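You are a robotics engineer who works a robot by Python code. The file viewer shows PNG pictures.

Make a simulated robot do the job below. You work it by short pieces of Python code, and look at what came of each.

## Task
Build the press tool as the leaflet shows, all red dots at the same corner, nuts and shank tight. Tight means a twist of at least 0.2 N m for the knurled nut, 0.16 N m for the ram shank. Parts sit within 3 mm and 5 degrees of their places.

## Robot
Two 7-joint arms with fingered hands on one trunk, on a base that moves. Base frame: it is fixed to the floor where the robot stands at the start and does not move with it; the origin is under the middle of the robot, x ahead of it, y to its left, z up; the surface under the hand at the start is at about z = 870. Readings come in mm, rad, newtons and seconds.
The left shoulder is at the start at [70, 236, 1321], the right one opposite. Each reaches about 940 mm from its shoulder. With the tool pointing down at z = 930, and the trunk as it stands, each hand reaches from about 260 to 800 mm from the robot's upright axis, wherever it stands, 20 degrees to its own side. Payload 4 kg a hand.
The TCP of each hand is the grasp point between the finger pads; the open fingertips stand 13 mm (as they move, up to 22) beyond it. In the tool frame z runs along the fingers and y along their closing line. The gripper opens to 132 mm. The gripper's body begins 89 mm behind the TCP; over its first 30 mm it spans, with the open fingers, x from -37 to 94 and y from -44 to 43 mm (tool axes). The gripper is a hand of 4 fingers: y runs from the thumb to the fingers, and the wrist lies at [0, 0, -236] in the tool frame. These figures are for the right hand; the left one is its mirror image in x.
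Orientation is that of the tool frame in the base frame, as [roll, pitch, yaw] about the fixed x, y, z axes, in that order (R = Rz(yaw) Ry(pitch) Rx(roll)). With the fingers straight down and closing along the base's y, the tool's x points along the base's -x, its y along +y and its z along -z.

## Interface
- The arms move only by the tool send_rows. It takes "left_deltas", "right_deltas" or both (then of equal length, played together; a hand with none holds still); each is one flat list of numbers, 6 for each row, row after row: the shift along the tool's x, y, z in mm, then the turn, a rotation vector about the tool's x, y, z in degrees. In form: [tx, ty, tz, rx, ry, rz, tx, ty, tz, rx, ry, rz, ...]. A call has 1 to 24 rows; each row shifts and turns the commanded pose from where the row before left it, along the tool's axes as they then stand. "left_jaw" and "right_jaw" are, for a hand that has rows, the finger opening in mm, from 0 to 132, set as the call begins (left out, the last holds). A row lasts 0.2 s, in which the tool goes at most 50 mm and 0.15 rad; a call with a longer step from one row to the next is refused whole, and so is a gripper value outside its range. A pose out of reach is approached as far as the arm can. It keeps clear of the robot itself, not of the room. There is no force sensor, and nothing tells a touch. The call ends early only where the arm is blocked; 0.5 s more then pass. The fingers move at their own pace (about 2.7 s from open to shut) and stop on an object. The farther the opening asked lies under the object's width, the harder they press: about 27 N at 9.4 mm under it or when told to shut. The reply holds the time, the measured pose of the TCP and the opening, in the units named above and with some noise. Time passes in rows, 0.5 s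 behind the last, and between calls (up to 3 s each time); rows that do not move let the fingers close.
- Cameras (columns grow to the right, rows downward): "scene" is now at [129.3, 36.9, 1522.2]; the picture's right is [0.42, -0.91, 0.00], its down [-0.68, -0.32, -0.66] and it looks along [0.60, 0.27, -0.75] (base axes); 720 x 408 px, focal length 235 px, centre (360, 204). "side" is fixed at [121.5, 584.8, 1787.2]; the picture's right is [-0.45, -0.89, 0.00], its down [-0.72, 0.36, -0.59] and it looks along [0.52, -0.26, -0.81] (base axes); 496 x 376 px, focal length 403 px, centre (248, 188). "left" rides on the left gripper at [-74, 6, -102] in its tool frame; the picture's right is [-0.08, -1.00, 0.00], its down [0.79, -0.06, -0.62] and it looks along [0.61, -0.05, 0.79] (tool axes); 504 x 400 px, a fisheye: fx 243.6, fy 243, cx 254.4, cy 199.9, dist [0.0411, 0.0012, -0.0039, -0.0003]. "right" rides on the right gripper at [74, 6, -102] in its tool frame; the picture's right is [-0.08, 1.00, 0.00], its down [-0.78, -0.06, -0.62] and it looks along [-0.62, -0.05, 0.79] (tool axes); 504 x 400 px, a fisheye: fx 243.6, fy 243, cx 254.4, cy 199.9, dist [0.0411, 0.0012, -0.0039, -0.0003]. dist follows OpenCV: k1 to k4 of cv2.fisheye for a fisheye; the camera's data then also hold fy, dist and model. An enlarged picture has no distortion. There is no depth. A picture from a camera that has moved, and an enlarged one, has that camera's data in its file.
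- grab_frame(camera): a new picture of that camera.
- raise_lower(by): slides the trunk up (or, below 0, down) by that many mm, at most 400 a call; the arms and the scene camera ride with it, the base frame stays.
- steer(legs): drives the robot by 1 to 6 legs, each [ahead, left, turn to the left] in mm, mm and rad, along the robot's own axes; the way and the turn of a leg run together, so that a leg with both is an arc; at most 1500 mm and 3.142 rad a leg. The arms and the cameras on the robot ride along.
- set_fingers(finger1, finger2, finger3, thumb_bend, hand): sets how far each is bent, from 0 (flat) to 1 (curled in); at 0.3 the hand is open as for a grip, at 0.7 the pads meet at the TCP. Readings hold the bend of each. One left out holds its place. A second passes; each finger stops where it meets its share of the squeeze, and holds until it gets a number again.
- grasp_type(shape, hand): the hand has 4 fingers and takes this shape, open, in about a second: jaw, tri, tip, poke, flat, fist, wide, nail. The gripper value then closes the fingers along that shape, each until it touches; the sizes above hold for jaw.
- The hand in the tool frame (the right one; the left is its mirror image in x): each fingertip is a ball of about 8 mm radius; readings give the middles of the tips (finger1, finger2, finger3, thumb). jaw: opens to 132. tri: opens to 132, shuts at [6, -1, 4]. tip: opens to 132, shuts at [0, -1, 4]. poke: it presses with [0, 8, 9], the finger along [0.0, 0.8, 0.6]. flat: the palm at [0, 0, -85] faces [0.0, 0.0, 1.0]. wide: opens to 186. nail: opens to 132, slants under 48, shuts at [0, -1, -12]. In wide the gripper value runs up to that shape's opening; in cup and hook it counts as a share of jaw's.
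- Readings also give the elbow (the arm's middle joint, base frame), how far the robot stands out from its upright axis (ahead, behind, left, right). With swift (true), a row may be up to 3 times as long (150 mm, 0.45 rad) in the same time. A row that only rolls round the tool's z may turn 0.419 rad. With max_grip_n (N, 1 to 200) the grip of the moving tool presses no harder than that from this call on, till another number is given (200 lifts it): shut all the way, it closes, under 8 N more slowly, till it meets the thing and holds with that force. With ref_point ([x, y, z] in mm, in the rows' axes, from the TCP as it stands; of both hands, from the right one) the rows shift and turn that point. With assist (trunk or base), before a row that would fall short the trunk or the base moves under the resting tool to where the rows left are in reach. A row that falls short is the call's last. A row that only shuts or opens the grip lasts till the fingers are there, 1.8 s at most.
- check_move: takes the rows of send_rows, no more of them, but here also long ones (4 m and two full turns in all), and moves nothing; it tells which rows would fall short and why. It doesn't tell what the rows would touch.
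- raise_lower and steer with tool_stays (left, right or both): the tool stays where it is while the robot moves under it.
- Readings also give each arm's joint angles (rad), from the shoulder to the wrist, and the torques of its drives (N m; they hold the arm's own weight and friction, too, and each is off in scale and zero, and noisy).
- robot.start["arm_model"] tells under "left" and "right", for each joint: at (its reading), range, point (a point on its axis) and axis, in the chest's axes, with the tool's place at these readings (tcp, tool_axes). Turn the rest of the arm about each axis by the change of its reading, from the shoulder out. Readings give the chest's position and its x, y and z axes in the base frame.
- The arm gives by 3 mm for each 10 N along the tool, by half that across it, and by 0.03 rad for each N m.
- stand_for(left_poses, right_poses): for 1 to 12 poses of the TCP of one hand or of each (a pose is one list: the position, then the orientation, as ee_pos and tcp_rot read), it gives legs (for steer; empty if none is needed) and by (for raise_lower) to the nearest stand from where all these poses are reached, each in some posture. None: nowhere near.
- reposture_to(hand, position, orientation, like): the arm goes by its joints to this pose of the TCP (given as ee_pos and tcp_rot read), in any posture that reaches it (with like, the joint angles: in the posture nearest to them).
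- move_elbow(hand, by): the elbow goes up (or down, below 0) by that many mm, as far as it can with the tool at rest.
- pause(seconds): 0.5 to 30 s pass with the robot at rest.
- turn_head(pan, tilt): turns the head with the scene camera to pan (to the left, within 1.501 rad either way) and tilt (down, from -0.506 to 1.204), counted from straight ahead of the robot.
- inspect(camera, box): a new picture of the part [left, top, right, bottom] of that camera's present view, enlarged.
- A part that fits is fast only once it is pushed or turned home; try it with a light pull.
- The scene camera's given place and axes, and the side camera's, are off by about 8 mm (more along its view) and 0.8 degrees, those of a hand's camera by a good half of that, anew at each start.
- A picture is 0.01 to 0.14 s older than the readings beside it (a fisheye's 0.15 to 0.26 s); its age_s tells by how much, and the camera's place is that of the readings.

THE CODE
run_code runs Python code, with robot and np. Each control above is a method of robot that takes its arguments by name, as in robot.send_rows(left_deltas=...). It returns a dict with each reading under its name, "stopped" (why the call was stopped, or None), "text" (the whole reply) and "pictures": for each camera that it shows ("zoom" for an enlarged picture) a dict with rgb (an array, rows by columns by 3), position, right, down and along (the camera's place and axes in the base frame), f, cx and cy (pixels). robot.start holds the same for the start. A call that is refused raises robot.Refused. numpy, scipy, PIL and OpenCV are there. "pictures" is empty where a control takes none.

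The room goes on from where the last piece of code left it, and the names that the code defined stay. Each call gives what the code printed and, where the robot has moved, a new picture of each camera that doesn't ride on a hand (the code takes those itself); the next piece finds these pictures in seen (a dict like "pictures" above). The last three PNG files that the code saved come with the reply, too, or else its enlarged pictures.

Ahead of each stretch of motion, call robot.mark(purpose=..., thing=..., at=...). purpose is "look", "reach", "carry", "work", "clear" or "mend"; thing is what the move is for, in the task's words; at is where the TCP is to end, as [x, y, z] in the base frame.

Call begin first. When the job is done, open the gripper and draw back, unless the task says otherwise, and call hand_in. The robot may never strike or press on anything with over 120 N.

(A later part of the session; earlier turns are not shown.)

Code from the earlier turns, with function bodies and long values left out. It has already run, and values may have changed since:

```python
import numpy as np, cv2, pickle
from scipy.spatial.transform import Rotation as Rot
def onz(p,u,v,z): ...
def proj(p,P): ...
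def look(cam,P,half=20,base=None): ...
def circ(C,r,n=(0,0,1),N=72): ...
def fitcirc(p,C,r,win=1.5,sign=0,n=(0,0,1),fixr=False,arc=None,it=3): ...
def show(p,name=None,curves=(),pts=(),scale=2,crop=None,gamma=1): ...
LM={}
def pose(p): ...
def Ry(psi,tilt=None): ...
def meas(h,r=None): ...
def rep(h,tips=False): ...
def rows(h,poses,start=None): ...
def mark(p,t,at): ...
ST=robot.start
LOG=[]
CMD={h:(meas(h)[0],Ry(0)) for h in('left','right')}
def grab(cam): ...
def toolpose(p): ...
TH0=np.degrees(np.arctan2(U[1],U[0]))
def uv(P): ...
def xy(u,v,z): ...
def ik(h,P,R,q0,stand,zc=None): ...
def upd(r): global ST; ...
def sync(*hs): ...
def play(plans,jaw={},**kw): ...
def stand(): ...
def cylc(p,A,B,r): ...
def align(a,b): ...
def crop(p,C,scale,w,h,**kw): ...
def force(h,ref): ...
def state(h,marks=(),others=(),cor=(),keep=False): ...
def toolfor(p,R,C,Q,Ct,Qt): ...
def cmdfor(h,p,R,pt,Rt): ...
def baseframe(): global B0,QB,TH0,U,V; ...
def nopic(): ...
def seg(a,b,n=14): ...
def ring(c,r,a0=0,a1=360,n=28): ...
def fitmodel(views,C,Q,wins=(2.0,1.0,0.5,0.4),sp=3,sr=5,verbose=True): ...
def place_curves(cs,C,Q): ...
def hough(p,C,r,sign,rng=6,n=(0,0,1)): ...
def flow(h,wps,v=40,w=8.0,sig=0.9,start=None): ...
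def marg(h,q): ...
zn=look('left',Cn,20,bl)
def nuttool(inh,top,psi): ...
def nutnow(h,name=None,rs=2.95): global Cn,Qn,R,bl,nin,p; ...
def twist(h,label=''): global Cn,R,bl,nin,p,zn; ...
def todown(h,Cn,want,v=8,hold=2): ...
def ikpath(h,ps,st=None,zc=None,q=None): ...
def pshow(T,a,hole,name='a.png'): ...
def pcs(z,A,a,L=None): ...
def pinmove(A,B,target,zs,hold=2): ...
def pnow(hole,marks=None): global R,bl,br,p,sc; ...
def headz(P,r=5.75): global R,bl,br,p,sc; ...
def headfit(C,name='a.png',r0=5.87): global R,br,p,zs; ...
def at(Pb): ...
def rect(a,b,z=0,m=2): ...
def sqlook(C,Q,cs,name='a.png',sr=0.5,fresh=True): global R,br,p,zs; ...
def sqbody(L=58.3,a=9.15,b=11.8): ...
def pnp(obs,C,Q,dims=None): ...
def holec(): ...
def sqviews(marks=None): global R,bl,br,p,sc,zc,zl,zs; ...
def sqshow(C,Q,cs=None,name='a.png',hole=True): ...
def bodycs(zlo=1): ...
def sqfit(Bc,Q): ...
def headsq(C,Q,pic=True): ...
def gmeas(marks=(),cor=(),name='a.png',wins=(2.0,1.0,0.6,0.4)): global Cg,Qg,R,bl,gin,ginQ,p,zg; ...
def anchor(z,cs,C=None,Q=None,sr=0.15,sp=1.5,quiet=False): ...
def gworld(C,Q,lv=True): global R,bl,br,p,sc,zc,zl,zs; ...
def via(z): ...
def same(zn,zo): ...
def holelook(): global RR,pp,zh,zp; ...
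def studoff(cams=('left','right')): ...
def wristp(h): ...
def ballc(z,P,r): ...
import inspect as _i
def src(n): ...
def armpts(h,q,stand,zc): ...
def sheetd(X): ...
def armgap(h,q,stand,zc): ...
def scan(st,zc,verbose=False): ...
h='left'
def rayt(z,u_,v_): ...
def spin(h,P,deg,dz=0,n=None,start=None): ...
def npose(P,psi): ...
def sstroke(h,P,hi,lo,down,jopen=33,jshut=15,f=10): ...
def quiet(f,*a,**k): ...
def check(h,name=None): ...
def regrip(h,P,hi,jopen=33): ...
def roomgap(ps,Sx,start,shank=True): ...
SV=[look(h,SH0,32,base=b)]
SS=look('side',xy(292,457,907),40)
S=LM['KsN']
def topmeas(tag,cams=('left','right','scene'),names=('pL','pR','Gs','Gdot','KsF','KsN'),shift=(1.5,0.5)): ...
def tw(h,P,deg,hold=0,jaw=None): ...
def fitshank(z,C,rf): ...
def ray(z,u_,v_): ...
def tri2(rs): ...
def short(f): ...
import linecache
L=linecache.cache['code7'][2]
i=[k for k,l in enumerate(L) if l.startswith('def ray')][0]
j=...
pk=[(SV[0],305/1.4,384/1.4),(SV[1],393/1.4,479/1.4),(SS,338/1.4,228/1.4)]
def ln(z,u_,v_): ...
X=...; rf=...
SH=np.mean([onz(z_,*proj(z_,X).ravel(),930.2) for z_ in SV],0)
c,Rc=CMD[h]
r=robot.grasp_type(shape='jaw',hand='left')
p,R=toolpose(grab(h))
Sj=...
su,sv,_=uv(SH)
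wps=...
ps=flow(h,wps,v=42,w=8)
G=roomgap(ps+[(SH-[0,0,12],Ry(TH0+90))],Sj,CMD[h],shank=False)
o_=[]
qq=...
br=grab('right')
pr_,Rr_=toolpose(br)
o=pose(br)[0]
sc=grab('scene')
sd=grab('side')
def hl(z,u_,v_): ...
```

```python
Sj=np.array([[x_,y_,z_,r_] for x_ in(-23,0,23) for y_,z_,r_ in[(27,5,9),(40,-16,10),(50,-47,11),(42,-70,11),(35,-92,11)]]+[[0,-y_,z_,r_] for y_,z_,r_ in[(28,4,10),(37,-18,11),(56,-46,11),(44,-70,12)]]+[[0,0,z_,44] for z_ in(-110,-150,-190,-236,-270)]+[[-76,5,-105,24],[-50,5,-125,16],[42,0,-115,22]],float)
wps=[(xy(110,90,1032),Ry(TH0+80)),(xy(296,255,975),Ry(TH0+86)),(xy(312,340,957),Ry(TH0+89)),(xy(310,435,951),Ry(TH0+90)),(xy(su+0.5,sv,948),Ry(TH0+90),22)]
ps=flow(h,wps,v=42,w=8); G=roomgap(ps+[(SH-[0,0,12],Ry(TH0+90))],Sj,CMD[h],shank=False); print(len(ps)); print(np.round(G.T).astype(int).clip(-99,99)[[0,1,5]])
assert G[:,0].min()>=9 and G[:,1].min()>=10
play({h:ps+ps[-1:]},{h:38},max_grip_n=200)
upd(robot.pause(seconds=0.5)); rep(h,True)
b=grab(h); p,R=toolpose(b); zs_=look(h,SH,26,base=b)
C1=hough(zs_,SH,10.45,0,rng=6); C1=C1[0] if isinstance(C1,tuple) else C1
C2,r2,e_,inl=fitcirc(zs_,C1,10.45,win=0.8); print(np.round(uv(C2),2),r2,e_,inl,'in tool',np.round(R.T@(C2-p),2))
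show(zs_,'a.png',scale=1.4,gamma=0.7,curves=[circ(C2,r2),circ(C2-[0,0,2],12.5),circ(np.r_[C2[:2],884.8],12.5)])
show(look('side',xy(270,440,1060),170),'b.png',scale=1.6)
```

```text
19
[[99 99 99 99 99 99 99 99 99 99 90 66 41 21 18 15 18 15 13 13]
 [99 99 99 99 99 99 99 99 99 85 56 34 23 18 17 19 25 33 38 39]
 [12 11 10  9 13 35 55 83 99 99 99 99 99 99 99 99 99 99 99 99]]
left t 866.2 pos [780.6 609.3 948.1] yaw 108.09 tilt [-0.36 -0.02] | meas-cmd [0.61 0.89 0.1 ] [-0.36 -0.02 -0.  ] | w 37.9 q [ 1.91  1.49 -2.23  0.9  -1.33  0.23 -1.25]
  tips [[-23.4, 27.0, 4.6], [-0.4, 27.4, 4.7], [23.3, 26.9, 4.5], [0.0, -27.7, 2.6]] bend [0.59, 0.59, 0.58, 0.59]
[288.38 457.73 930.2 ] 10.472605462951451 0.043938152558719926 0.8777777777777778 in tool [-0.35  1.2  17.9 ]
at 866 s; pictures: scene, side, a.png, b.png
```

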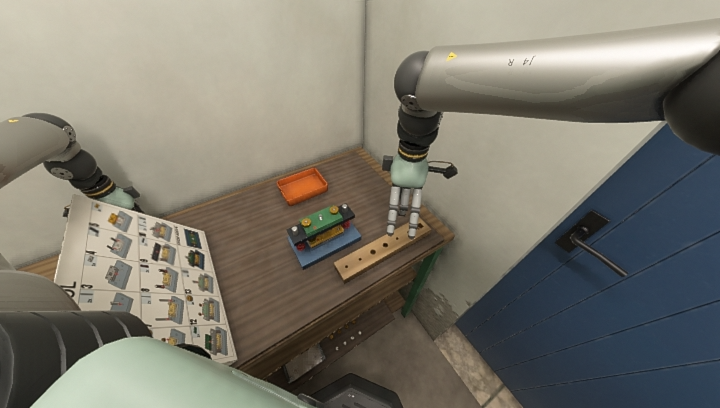

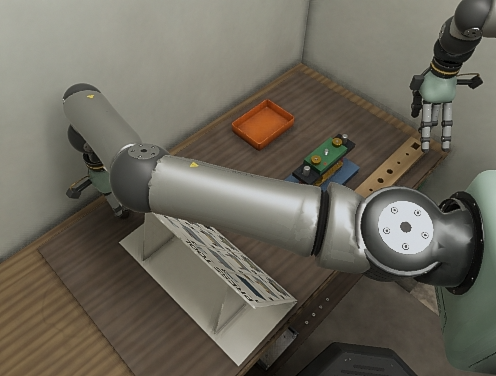

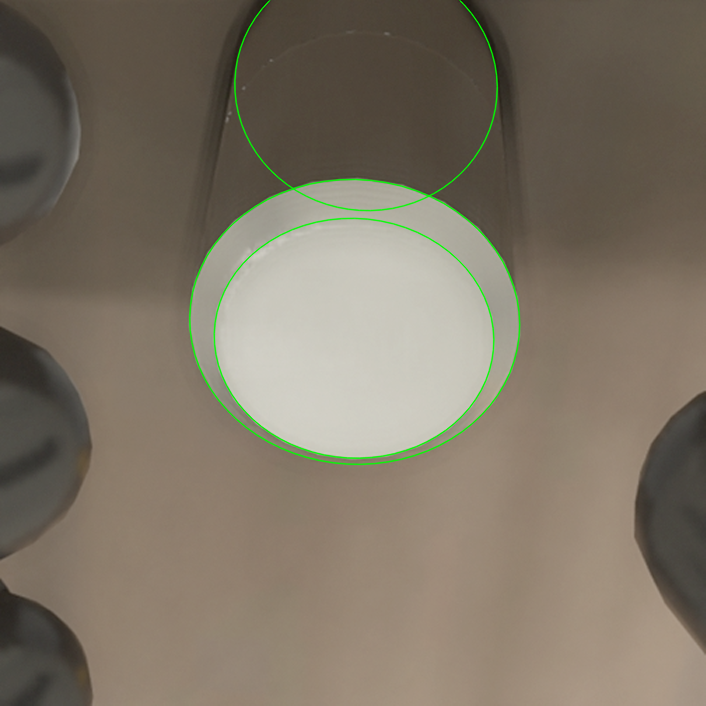

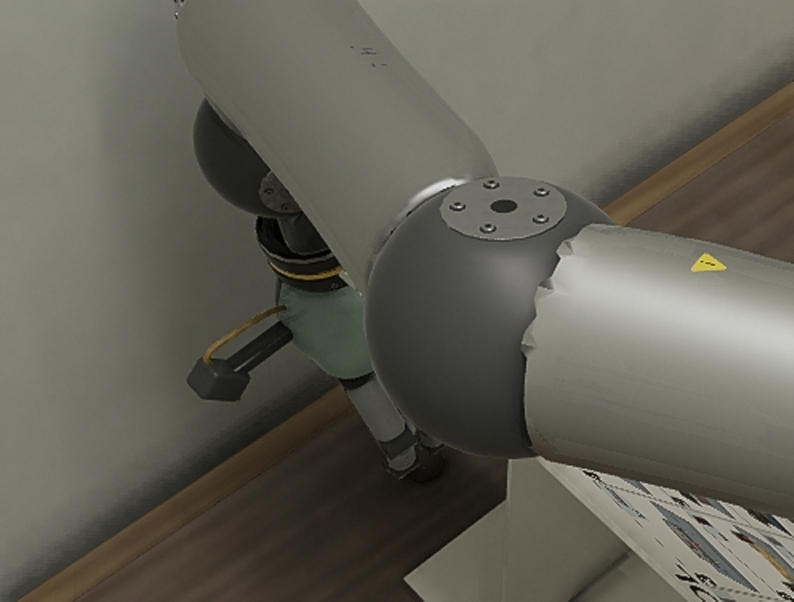

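```python
qq=np.array(ST[h+'_joint angles']); print(armgap(h,qq,stand(),ST['chest position'][2]),np.round(uv(ST['left_elbow'])))
q2,e=ik(h,C2-[0,0,12],Ry(TH0+90),qq,stand(),ST['chest position'][2]); ag=armgap(h,q2,stand(),ST['chest position'][2]); print(ag,np.round(q2,2))
assert ag.min()>10
ref=LOG[-1]
todown(h,C2,(0,-0.4,-12.0),v=10)
upd(robot.pause(seconds=0.5)); rep(h,True); print(force(h,ref),armgap(h,np.array(ST[h+'_joint angles']),stand(),ST['chest position'][2]))
def shlook(h,C,name='a.png',rng=4,Q=np.eye(3)):
    global p,R,zn
    b=grab(h); p,R=toolpose(b); zn=look(h,C,24,base=b); n=Q[:,2]
    C1=hough(zn,C,10.47,0,rng=rng,n=n); C1=C1[0] if isinstance(C1,tuple) else C1
    C1,r1,e_,inl=fitcirc(zn,C1,10.47,win=0.7,n=n); o=pose(zn)[0]; X=o+(C1-o)*10.47/r1
    print('r %.2f inl %.2f'%(r1,inl),'uv',np.round(uv(X),2),'in tool',np.round(R.T@(X-p),2))
    if name: show(zn,name,scale=1.4,gamma=0.7,curves=[circ(X,10.47,n),circ(X-2*n,12.5,n)])
    return X
Cs=shlook(h,C2)
```

```text
[108.  75.  23.  12.] [  10.  486. 1320.]
[104.  49.  16.  14.] [ 1.79  1.46 -2.27  0.89 -1.2   0.32 -1.19]
left t 868.4 pos [779.9 607.8 918. ] yaw 108.15 tilt [ 0.1  -0.12] | meas-cmd [ 1.54 -0.36 -0.1 ] [-0.17 -0.1   0.05] | w 37.9 q [ 1.81  1.48 -2.25  0.92 -1.22  0.28 -1.19]
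left t 868.9 pos [779.9 607.8 918. ] yaw 108.15 tilt [ 0.1  -0.12] | meas-cmd [ 1.54 -0.36 -0.1 ] [-0.17 -0.1   0.05] | w 37.9 q [ 1.81  1.48 -2.25  0.92 -1.22  0.28 -1.19]
  tips [[-23.4, 27.0, 4.6], [-0.4, 27.4, 4.7], [23.3, 26.9, 4.5], [0.0, -27.7, 2.6]] bend [0.59, 0.59, 0.58, 0.59]
[-2.03  2.55  4.29] [104.  49.  12.  10.]
r 10.42 inl 0.81 uv [288.85 457.06 929.79] in tool [ -0.86  -0.4  -11.79]
at 869 s; pictures: scene, side, a.png
```

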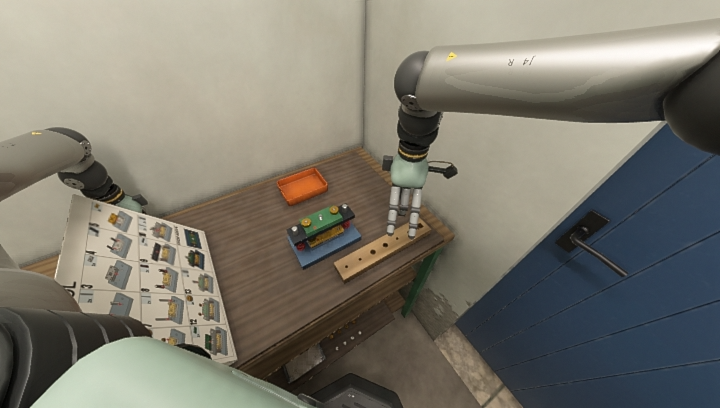

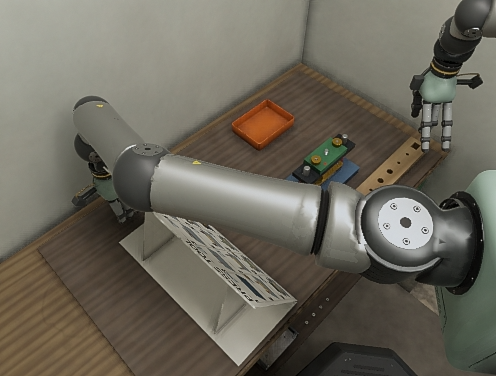

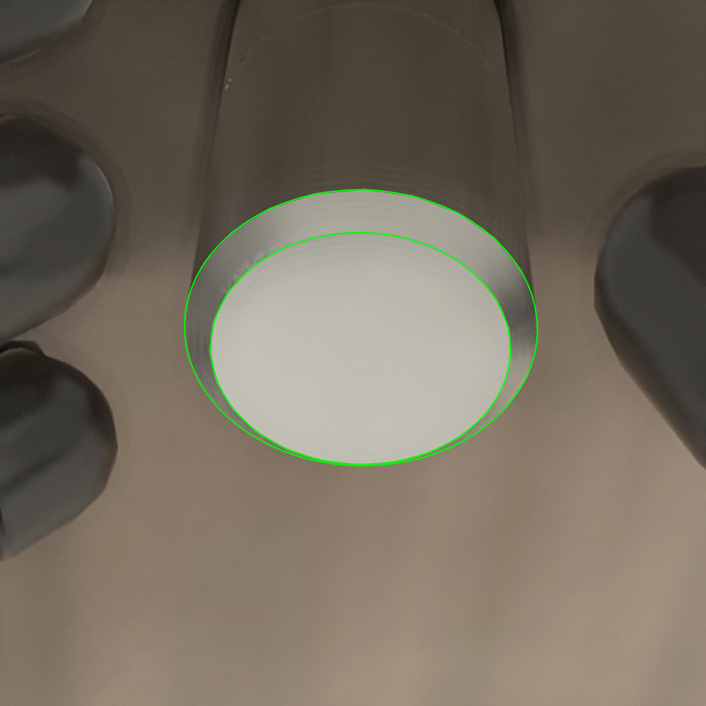

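```python
c,Rc=CMD[h]; c=c+Rc@np.array([-0.6,0,0])
play({h:[(c,Rc)]*6},{h:0},max_grip_n=12); rep(h,True)
mark('carry','ram shank',xy(0,0,1035))
play({h:[(c+QB@np.array([du,0,z_]),Rc) for du,z_ in ((0,5),(1,13),(4,21))]}); rep(h,True)
Cs=shlook(h,meas(h)[0]+np.array([0,0,11.8]))
show(grab(h),'b.png',scale=2)
```

```text
left t 871.2 pos [779.1 608.9 918.2] yaw 108.15 tilt [ 0.1  -0.12] | meas-cmd [0.93 0.17 0.1 ] [-0.17 -0.1   0.05] | w 13.2 q [ 1.81  1.48 -2.25  0.92 -1.22  0.28 -1.19]
  tips [[-23.1, -1.3, 3.0], [-0.1, 21.3, 6.6], [23.4, 2.3, 1.4], [0.0, -16.7, 1.3]] bend [0.74, 0.62, 0.73, 0.64]
left t 872.3 pos [782.5 610.2 939.4] yaw 108.15 tilt [ 0.1  -0.12] | meas-cmd [0.53 0.23 0.3 ] [-0.17 -0.1   0.05] | w 11.7 q [ 1.86  1.48 -2.22  0.9  -1.3   0.24 -1.23]
  tips [[-23.0, -2.9, 2.9], [-0.1, 21.3, 6.6], [22.9, 1.5, 1.4], [0.0, -16.7, 1.3]] bend [0.74, 0.62, 0.73, 0.64]
r 10.03 inl 0.59 uv [287.86 453.26 947.62] in tool [ 4.44  3.84 -8.23]
at 872 s; pictures: scene, side, a.png, b.png
```

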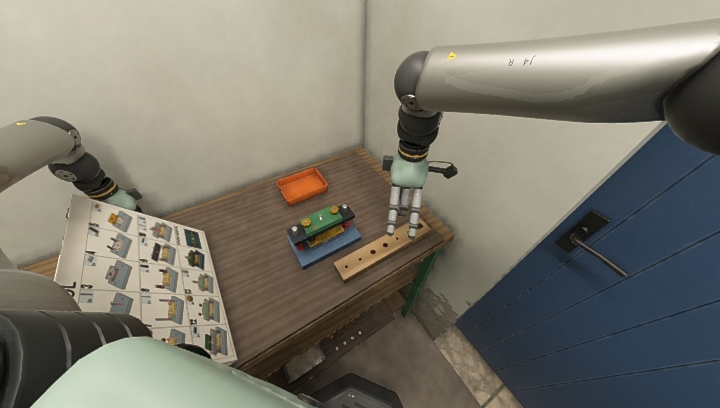

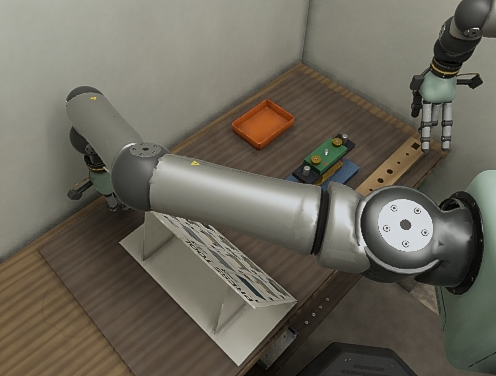

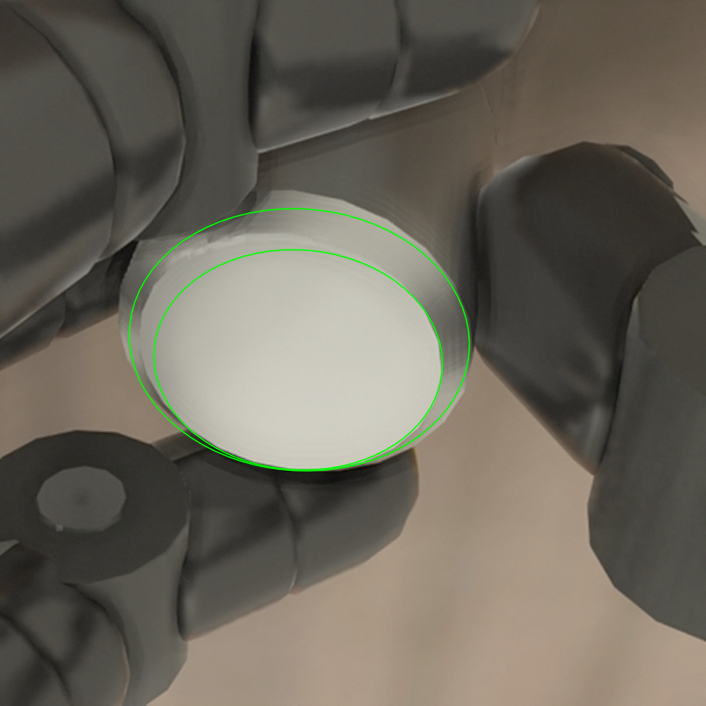

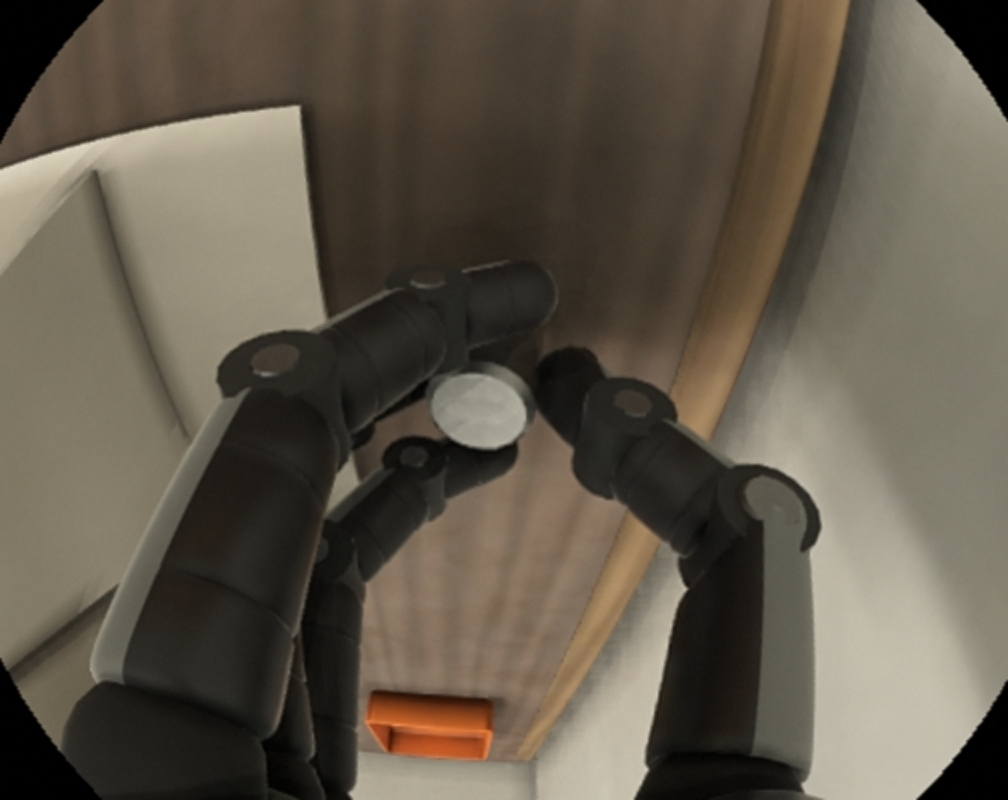

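```python
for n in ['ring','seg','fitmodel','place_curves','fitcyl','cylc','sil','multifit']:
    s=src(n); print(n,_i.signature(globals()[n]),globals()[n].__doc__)
print(short(ring)); print(short(seg)); print(short(fitmodel)[-2600:])
nopic()
```

```text
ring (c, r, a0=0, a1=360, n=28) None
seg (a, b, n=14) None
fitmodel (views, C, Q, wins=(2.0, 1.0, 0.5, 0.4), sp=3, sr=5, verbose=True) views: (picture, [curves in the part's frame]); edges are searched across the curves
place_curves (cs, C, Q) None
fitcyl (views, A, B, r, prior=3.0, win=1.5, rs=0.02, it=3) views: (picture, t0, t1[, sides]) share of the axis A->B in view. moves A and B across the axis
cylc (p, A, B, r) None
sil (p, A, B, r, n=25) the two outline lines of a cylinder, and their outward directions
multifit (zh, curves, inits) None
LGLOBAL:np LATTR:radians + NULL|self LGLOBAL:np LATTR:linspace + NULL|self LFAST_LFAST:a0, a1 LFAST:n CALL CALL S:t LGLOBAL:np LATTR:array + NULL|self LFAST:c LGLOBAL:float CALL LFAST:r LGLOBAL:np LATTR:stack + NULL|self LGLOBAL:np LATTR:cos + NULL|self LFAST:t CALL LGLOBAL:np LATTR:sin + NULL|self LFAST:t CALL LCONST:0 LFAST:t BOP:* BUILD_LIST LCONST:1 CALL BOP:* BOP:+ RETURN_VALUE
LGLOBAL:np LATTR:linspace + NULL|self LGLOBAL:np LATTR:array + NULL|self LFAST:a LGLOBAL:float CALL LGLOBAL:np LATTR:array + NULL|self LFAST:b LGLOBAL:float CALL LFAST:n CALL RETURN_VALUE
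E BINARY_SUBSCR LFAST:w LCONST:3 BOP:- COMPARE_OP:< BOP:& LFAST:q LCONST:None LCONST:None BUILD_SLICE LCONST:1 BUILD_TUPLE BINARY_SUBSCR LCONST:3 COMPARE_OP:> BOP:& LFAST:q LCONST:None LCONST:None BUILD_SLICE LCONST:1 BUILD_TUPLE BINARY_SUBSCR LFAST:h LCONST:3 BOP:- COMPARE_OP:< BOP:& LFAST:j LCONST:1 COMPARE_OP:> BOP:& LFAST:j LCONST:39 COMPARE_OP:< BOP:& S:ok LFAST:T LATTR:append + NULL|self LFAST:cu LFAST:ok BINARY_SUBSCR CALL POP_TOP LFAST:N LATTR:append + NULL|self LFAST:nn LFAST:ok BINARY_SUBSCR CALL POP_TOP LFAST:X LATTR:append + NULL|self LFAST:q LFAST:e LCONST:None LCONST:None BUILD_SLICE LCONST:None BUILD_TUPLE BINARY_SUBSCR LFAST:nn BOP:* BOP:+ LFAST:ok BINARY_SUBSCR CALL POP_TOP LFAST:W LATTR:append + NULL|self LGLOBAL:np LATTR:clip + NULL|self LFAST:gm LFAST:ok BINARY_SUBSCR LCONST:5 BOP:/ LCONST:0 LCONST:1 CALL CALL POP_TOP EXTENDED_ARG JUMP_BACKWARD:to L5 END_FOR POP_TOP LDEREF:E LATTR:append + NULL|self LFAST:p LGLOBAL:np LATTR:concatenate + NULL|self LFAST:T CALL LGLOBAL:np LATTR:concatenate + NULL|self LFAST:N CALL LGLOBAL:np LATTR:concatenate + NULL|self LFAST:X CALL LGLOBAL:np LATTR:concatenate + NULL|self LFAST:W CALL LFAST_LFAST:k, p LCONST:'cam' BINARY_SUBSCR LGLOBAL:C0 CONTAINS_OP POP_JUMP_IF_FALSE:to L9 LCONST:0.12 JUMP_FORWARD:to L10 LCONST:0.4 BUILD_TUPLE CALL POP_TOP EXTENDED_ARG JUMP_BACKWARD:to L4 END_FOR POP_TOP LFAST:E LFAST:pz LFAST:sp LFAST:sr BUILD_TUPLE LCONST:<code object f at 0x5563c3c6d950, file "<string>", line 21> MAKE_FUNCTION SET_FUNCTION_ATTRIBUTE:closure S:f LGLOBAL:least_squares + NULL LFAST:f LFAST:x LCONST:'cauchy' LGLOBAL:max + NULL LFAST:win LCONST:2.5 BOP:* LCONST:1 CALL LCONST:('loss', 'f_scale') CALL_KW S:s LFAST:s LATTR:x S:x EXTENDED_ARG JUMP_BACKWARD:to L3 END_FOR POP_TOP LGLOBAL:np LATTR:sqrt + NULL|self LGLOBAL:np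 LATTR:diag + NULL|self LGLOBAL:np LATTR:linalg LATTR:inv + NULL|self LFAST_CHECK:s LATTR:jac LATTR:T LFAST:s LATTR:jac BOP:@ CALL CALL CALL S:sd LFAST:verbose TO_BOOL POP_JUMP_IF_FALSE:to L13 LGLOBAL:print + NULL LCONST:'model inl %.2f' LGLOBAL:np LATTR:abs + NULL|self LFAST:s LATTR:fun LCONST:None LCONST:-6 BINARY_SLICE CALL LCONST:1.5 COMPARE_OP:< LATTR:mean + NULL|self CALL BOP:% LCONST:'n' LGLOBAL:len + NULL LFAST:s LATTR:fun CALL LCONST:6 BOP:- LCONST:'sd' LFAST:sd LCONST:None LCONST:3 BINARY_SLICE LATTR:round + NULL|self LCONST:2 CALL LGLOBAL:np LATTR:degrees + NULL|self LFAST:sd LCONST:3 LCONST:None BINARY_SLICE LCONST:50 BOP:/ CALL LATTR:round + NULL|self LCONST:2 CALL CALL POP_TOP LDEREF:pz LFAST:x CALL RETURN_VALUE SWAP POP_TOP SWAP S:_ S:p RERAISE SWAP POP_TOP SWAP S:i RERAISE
at 872 s; pictures: n.png
```

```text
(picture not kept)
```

```python
def shpose(h,C,Q,name='a.png',arcs=((-150,-30),),fresh=True,wins=(1.5,0.8,0.5,0.35,0.3)):
    "C: middle of the top face; Q: part axes, x toward the camera side"
    global p,R,zn
    if fresh: b=grab(h); p,R=toolpose(b); zn=look(h,C,24,base=b)
    cs=[ring((0,0,0),10.47,0,360,60)]+[ring((0,0,-2),12.5,a0,a1,24) for a0,a1 in arcs]
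    C,Q=fitmodel([(zn,cs)],C,Q,wins=wins,sp=4,sr=8,verbose=True)
    print('top uv',np.round(uv(C),2),'in tool',np.round(R.T@(C-p),2),'axis in tool',np.round(np.degrees((R.T@Q[:,2])[:2]),2),'axis uv',np.round(np.degrees((QB.T@Q[:,2])[:2]),2))
    if name: show(zn,name,scale=1.4,gamma=0.7,curves=place_curves(cs+[ring((0,0,-45),12.5,0,360,40)],C,Q))
    return C,Q
P,Q=meas(h); Qc=np.stack([-Q[:,0],Q[:,1],-Q[:,2]],1)   # x toward the camera, z up
ax=Q@np.array([0,np.sin(np.radians(10)),-np.cos(np.radians(10))]); Q0=align(Qc[:,2],ax)@Qc
Cs,Qs=shpose(h,P+Q@np.array([0.8,4.4,-12.0]),Q0,arcs=((-80,-5),(60,85),(-130,-95)))
```

```text
model inl 0.97 n 132 sd [0.04 0.1  0.13] [0.94 0.39 6.35]
top uv [287.23 457.47 951.8 ] in tool [  0.23   4.46 -12.4 ] axis in tool [-0.25  6.4 ] axis uv [-6.43  0.14]
at 872 s; pictures: a.png
```

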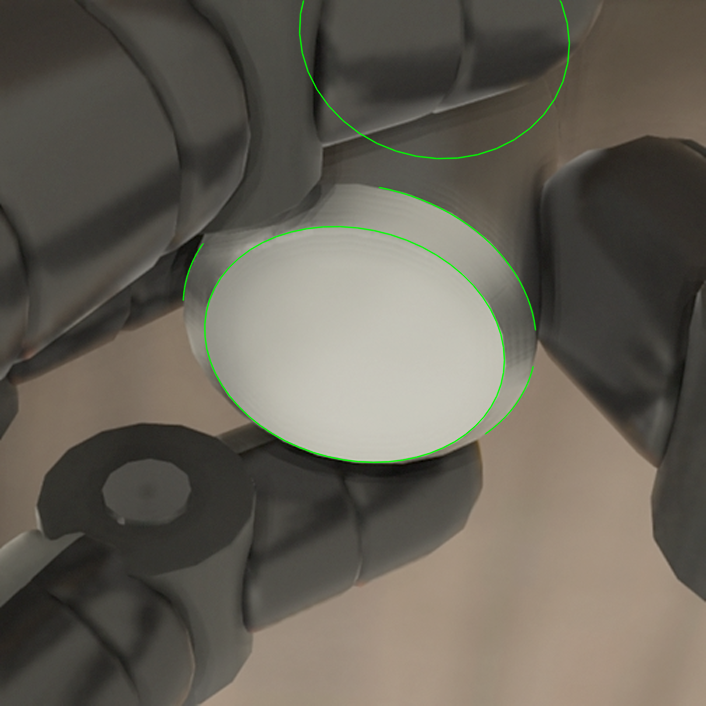

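```python
ins=(R.T@(Cs-p),R.T@Qs)
S=LM['Gs']+QB@np.array([0.5,0,0])
pt,Rt=nuttool(ins,S+np.array([0,0,45+6.5]),222); print(np.round(uv(pt),1))
c,Rc=CMD[h]
wps=[(xy(309,435,951),Rc),(xy(312,345,960),Rc),(xy(296,258,985),Rc),(xy(130,100,1058),Rc),(xy(22,16,1060),Rc),(pt,Rc,14)]
base_=flow(h,wps,v=38,w=8); n=len(base_)
k0=[i for i,(a,_) in enumerate(base_) if uv(a)[1]<285][0]; k1=n-2
ps=[]
for i,(a,_) in enumerate(base_):
    t=np.clip((i-k0+1)/(k1-k0+1),0,1); t=t*t*(3-2*t)*0.5+0.5*t
    Q=Ry(TH0+90+132*t); tl=Rot.from_matrix(Ry(TH0+222).T@Rt).as_rotvec()
    ps.append((a,Q@Rot.from_rotvec(tl*t).as_matrix()))
print(n,k0,[round(np.degrees(Rot.from_matrix(a[1].T@b_[1]).magnitude())) for a,b_ in zip(ps,ps[1:])])
Sc=np.vstack([Sj,[[0,0,22,13]]]); G=roomgap(ps,Sc,CMD[h],shank=False); print(np.round(G.T).astype(int).clip(-99,99)[[0,1,5]])
ikpath(h,ps)
ends=spin(h,S,320,0,start=ps[-1]); ikpath(h,ends,q=ik(h,*ps[-1],np.array([1.9,0.8,-2.05,1.9,-1.25,0.15,2.6]),stand(),ST['chest position'][2])[0])
nopic()
```

```text
[  -1.3    2.3 1049.1]
21 6 [0, 0, 0, 0, 0, 6, 7, 9, 10, 11, 11, 12, 12, 11, 11, 10, 9, 7, 6, 0]
[[16 21 15 17 17 33 55 75 99 99 99 99 99 99 99 99 99 99 99 99 99]
 [35 27 20 17 18 21 28 41 63 90 99 99 99 99 99 99 99 99 99 99 99]
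 [99 99 99 99 99 99 99 99 99 99 99 99 83 65 49 28 13  9  5  3  2]]
[(np.float64(0.0), 0.18, 5), (np.float64(0.0), 0.18, 5), (np.float64(0.0), 0.17, 5), (np.float64(0.0), 0.16, 5), (np.float64(0.0), 0.15, 5), (np.float64(0.0), 0.13, 5), (np.float64(0.0), 0.1, 5), (np.float64(0.0), 0.06, 5), (np.float64(0.0), 0.02, 5), (np.float64(0.0), 0.02, 5), (np.float64(0.0), 0.02, 5), (np.float64(0.0), 0.02, 5), (np.float64(0.0), 0.02, 5), (np.float64(0.0), 0.03, 5), (np.float64(0.0), 0.04, 5), (np.float64(0.0), 0.06, 5), (np.float64(0.0), 0.08, 5), (np.float64(0.0), 0.08, 5), (np.float64(0.0), 0.09, 5), (np.float64(0.0), 0.08, 5), (np.float64(0.0), 0.09, 5)]
[(np.float64(0.0), 0.18, 5), (np.float64(0.0), 0.21, 5), (np.float64(0.0), 0.23, 5), (np.float64(0.0), 0.24, 5), (np.float64(0.0), 0.25, 5), (np.float64(0.0), 0.25, 5), (np.float64(0.0), 0.26, 5), (np.float64(0.0), 0.24, 3), (np.float64(0.0), 0.2, 3), (np.float64(0.0), 0.15, 3), (np.float64(0.0), 0.11, 3), (np.float64(0.0), 0.07, 3), (np.float64(0.0), 0.03, 3), (np.float64(0.0), 0.02, 3)]
at 872 s; pictures: n.png
```

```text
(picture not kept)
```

```python
wps=[(xy(309,435,950),Rc),(xy(312,345,955),Rc),(xy(296,258,970),Rc),(xy(130,95,1045),Rc),(xy(30,20,1060),Rc),(pt,Rc,14)]
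base_=flow(h,wps,v=38,w=8); n=len(base_)
k0=[i for i,(a,_) in enumerate(base_) if uv(a)[1]<285][0]; k1=n-2
ps=[]
for i,(a,_) in enumerate(base_):
    t=np.clip((i-k0+1)/(k1-k0+1),0,1); t=t*t*(3-2*t)*0.5+0.5*t
    ps.append((a,Ry(TH0+90+132*t)@Rot.from_rotvec(tl*t).as_matrix()))
G=roomgap(ps,Sc,CMD[h],shank=False); print(np.round(G.T).astype(int).clip(-99,99)[[0,1,5]])
rr=rows(h,ps); rr=rr[0] if isinstance(rr,tuple) else rr
tx=robot.check_move(left_deltas=[float(x) for x in np.ravel(rr)])['text']; print(tx)
if tx.startswith('every row is in reach') and G[:,5].min()>=1:
    play({h:ps+ps[-1:]},swift=True)
    upd(robot.pause(seconds=0.5)); rep(h,True)
    bl=state(h,[('Gdot',3.48,0),('KsN',2.97,-1),('KsF',2.97,-1),('pL',6.45,-1),('pR',6.45,-1)])
    P,Q=meas(h); Cs,Qs=shpose(h,P+Q@ins[0],Q@ins[1],arcs=((-80,-5),(60,85),(-130,-95)))
    zr=look('right',S+[0,0,15],40); zs=look('scene',S+[0,0,15],40)
    show(zr,'b.png',scale=1.6); show(zs,'c.png',scale=1.6)
else: nopic()
```

```text
[[16 21 15 17 17 32 54 73 98 99 99 99 99 99 99 99 99 99 99 99 99]
 [34 27 20 17 18 21 29 44 67 95 99 99 99 99 99 99 99 99 99 99 99]
 [99 99 99 99 99 99 99 99 99 99 99 94 74 55 39 21 11  8  5  3  2]]
every row is in reach
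left fingertips at the last pose, as now bent (base frame): [[631.0, 68.0, 1046.0], [663.0, 76.0, 1046.0], [657.0, 106.0, 1047.0], [630.0, 95.0, 1045.0]]
left t 877.4 pos [ 644.9   86.8 1049.9] yaw -120.22 tilt [-3.84 -5.23] | meas-cmd [-0.55  0.48  0.83] [-0.39  0.19 -0.38] | w 9.5 q [ 2.05  0.9  -2.07  2.05 -1.28  0.1   2.74]
  tips [[-22.8, -3.4, 2.0], [-0.4, 20.5, 4.9], [23.1, -0.1, 2.4], [0.1, -16.6, 3.3]] bend [0.75, 0.63, 0.74, 0.65]
left Gdot(1.5,1.3) KsN(1.5,1.3) ~KsF(-0.4,0.2) ~pL(1.1,3.0) pR(1.7,1.3)
true [ 643.56   85.57 1049.74] uv [  -3.34    2.21 1049.74] true-read [-1.34 -1.23 -0.16] rot [-0.12  0.03  0.01] cam [-69.07   3.   -94.01]
model inl 0.87 n 120 sd [0.18 0.21 0.33] [0.56 0.53 7.05]
top uv [   0.62    1.41 1061.56] in tool [  2.25   4.55 -11.41] axis in tool [0.95 2.55] axis uv [-1.3  4.1]
at 877 s; pictures: scene, side, a.png, b.png, c.png
```

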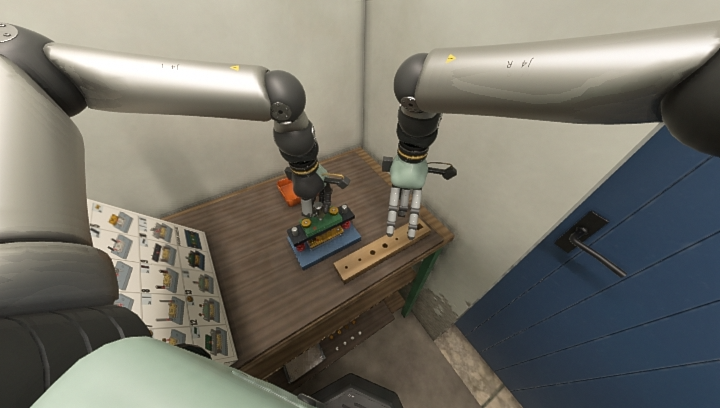

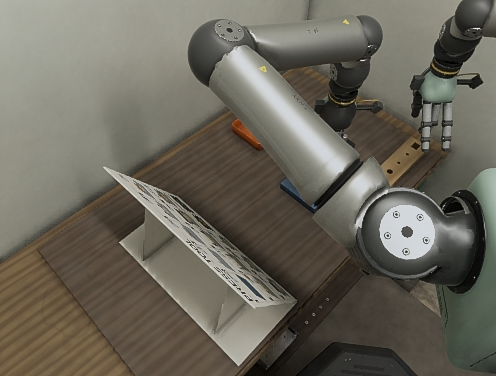

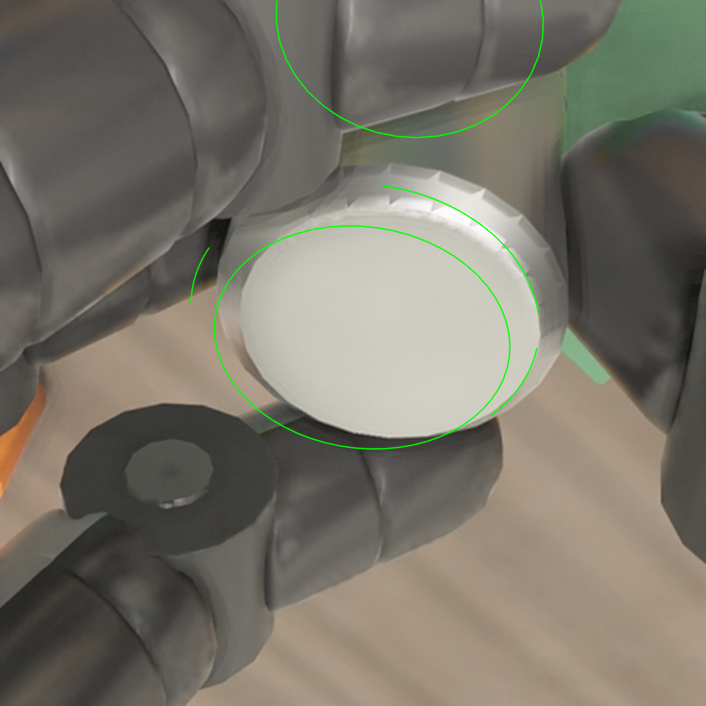

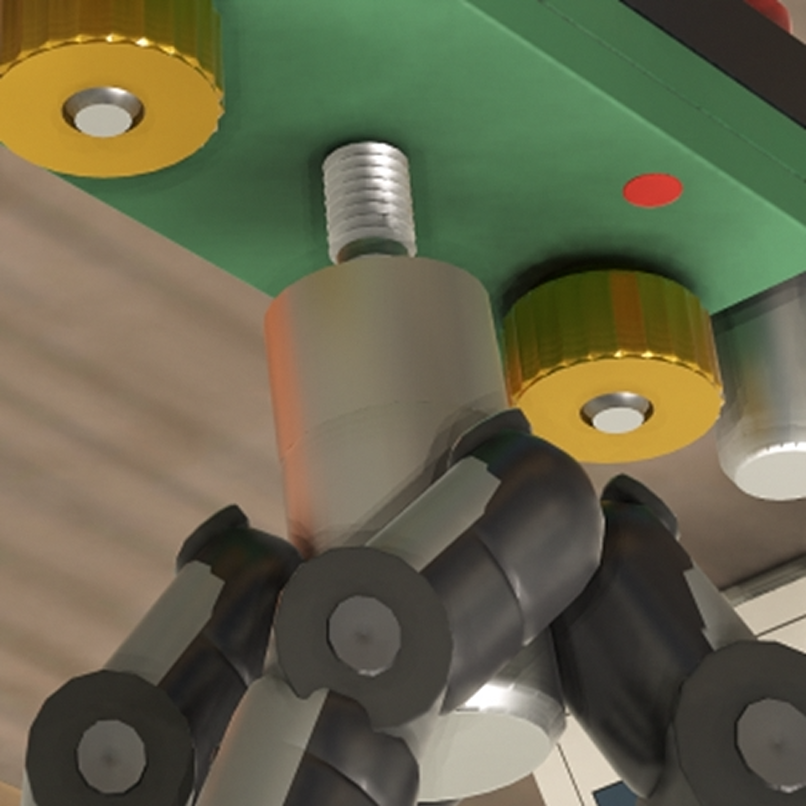

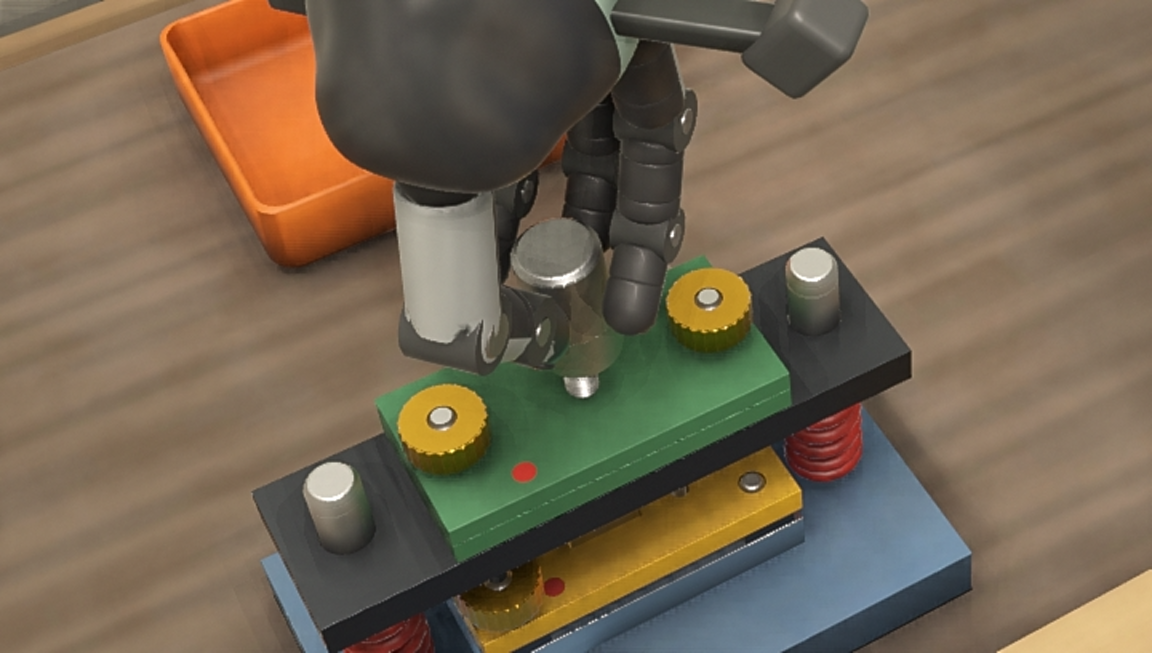

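```python
TM=[('Gdot',3.48,0),('KsN',2.97,-1),('KsF',2.97,-1),('pL',6.45,-1),('pR',6.45,-1)]
bl=state(h,TM,others=(('right',TM),('scene',TM)))
S=LM['Gs'].copy(); print(np.round(uv(S),2))
P,Q=toolpose(grab(h)); Qc=np.stack([-Q[:,0],Q[:,1],-Q[:,2]],1)
ax=Q@np.array([0,np.sin(np.radians(3)),-np.cos(np.radians(3))]); Q0=align(Qc[:,2],ax)@Qc
Cs,Qs=shpose(h,P+Q@np.array([-0.2,2.3,-12.0]),Q0,arcs=((-80,-5),(60,85),(-130,-95)),wins=(0.9,0.6,0.4,0.3))
def shdraw(z_,C,Q): return cylc(z_,C-2*Q[:,2],C-45*Q[:,2],12.5)+[circ(C,10.47,Q[:,2]),circ(S-[0,0,14],5),circ(S,3.97)]
zr=look('right',S+[0,0,15],40); zs=look('scene',S+[0,0,15],40)
show(zr,'b.png',scale=1.8,curves=shdraw(zr,Cs,Qs)); show(crop(zs,S+[0,0,20],1,260,260) if False else zs,'c.png',scale=2,curves=shdraw(zs,Cs,Qs))
```

```text
left Gdot(0.0,-0.0) KsN(-0.1,0.0) ~KsF(-1.1,-0.4) ~pL(2.9,-1.5) pR(0.1,-0.0)
right Gdot(2.0,0.4) KsN(2.0,0.9) KsF(2.3,1.2) ~pL(1.9,1.0) pR(2.1,0.8)
scene Gdot(-0.2,1.5) KsN(-0.2,1.3) KsF(0.0,1.5) pL(-0.1,1.4) ~pR(-0.3,1.4)
true [ 643.6    85.6  1049.61] uv [  -3.29    2.23 1049.61] true-read [-1.3  -1.2  -0.29] rot [-0.12  0.03  0.03] cam [-69.06   3.01 -94.  ]
[   0.47    0.26 1010.37]
model inl 0.95 n 129 sd [0.08 0.1  0.16] [0.44 0.4  7.14]
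top uv [  -2.05    1.53 1061.68] in tool [  0.29   2.7  -11.85] axis in tool [0.02 2.5 ] axis uv [-2.04  3.52]
at 877 s; pictures: a.png, b.png, c.png
```

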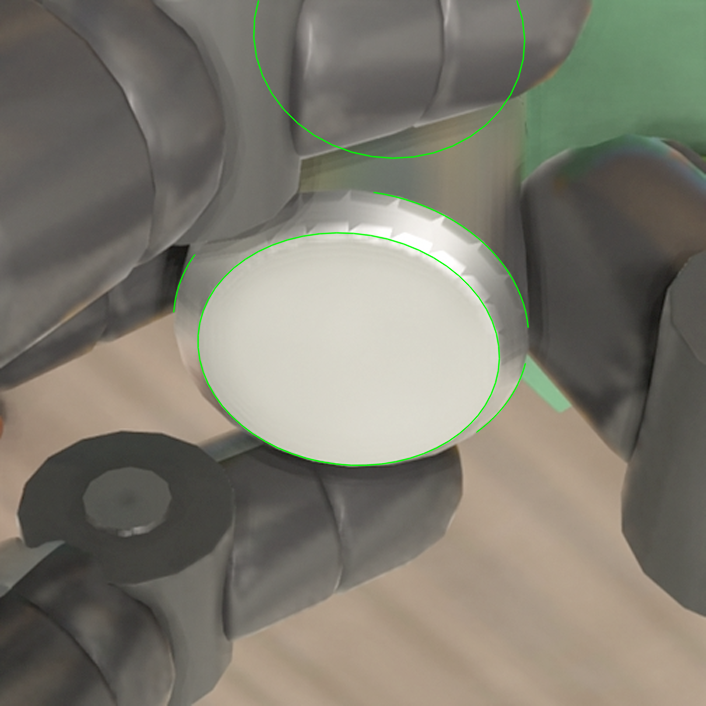

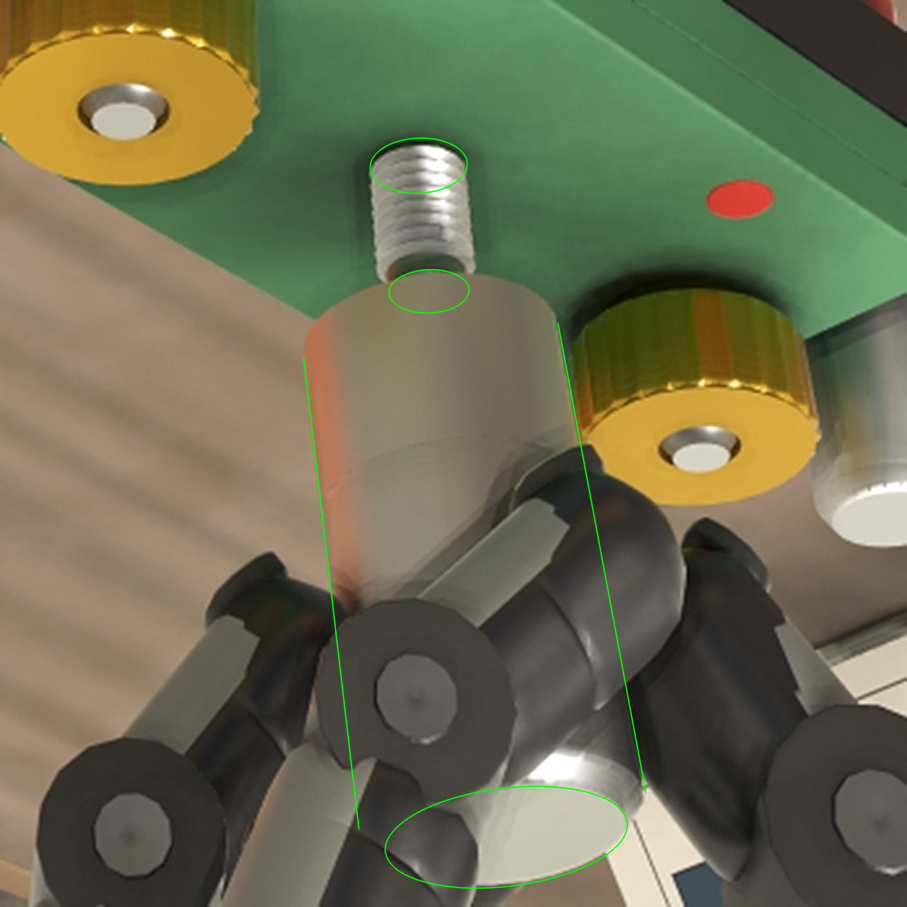

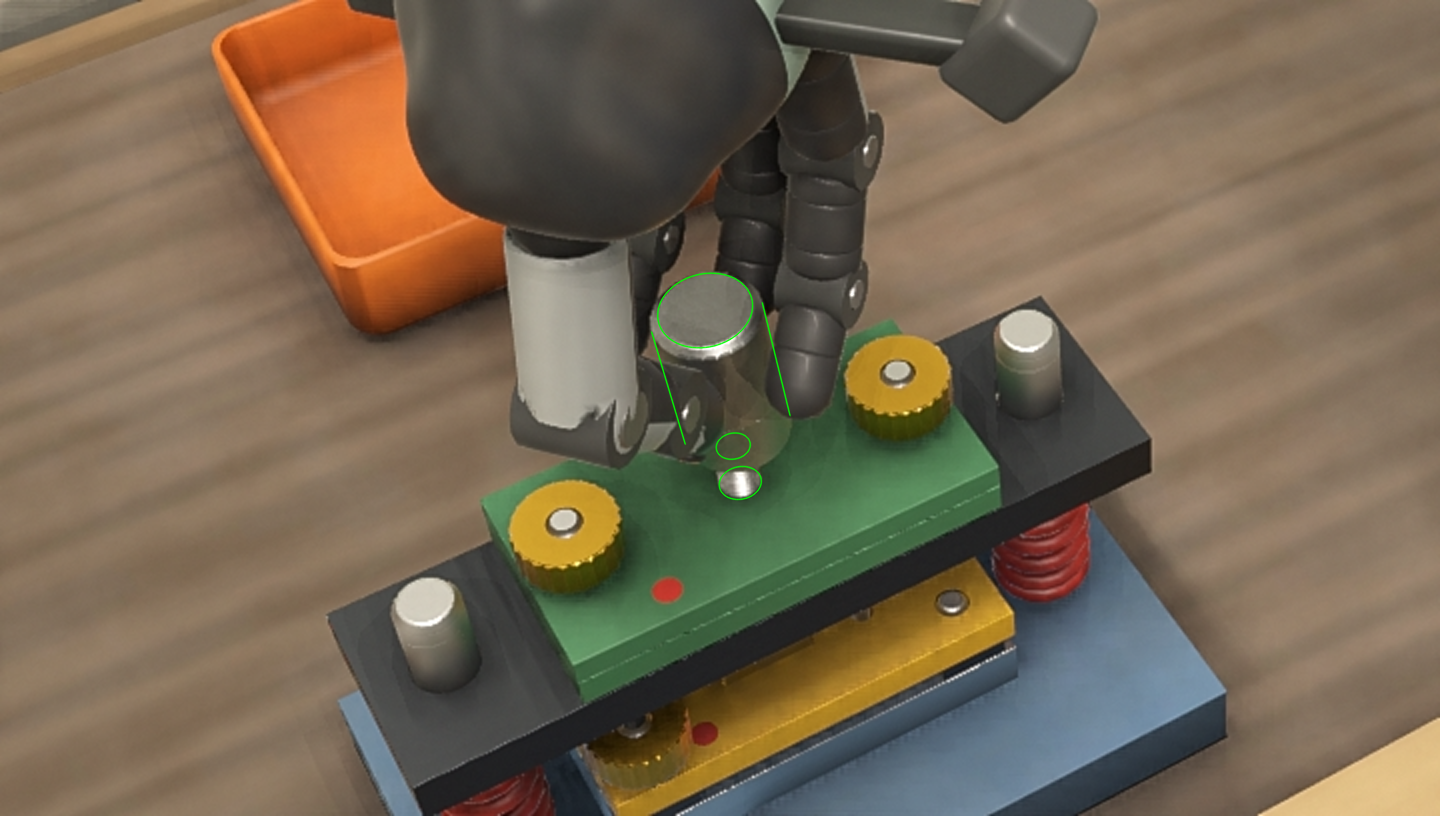

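```python
Qt=align(Qs[:,2],[0,0,1])@Qs
ps=[]
for t,z_ in ((0.5,1060.2),(1,1058.3),(1,1057.6)):
    Qi=Rot.from_rotvec(t*Rot.from_matrix(Qt@Qs.T).as_rotvec()).as_matrix()@Qs
    ps.append(cmdfor(h,p,R,*toolfor(p,R,Cs,Qs,np.r_[Cs[:2]+t*(S[:2]-Cs[:2]),z_],Qi)))
ins=(R.T@(Cs-p),R.T@Qs)
play({h:ps+ps[-1:]}); upd(robot.pause(seconds=0.5)); rep(h,True)
def shnow(name='a.png',cams=True):
    global Cs,Qs,ins,zr,zs
    quiet(state,h,TM,others=(('right',TM),('scene',TM)) if cams else ())
    P,Q=toolpose(grab(h)); C0=P+Q@ins[0]; Q0=Q@ins[1]
    z_=look(h,C0,24); C1=hough(z_,C0,10.47,0,rng=3,n=Q0[:,2]); C1=C1[0] if isinstance(C1,tuple) else C1
    Cs,Qs=shpose(h,C1,Q0,name,arcs=((-80,-5),(60,85),(-130,-95)),wins=(0.8,0.6,0.4,0.3))
    ins=(R.T@(Cs-p),R.T@Qs); print('bottom off stud top',np.round(QB.T@(Cs-45*Qs[:,2]-S),2))
    if cams:
        zr=look('right',S+[0,0,15],40); show(zr,'b.png',scale=1.8,curves=shdraw(zr,Cs,Qs))
shnow()
```

```text
left t 879.0 pos [ 646.2   87.  1045.6] yaw -119.92 tilt [-0.88 -2.44] | meas-cmd [-1.41  0.53  0.5 ] [-0.18 -0.04  0.03] | w 9.5 q [ 2.03  0.85 -2.07  1.98 -1.31  0.17  2.71]
  tips [[-22.8, -3.4, 2.0], [-0.4, 20.5, 4.9], [23.1, -0.1, 2.4], [0.1, -16.6, 3.3]] bend [0.75, 0.63, 0.74, 0.65]
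model inl 0.98 n 130 sd [0.06 0.09 0.13] [0.27 0.26 7.38]
top uv [   1.16    0.19 1057.7 ] in tool [  0.35   2.73 -11.77] axis in tool [-0.01  2.42] axis uv [-0.44 -0.12]
bottom off stud top [1.03 0.02 2.33]
at 879 s; pictures: scene, side, a.png, b.png
```

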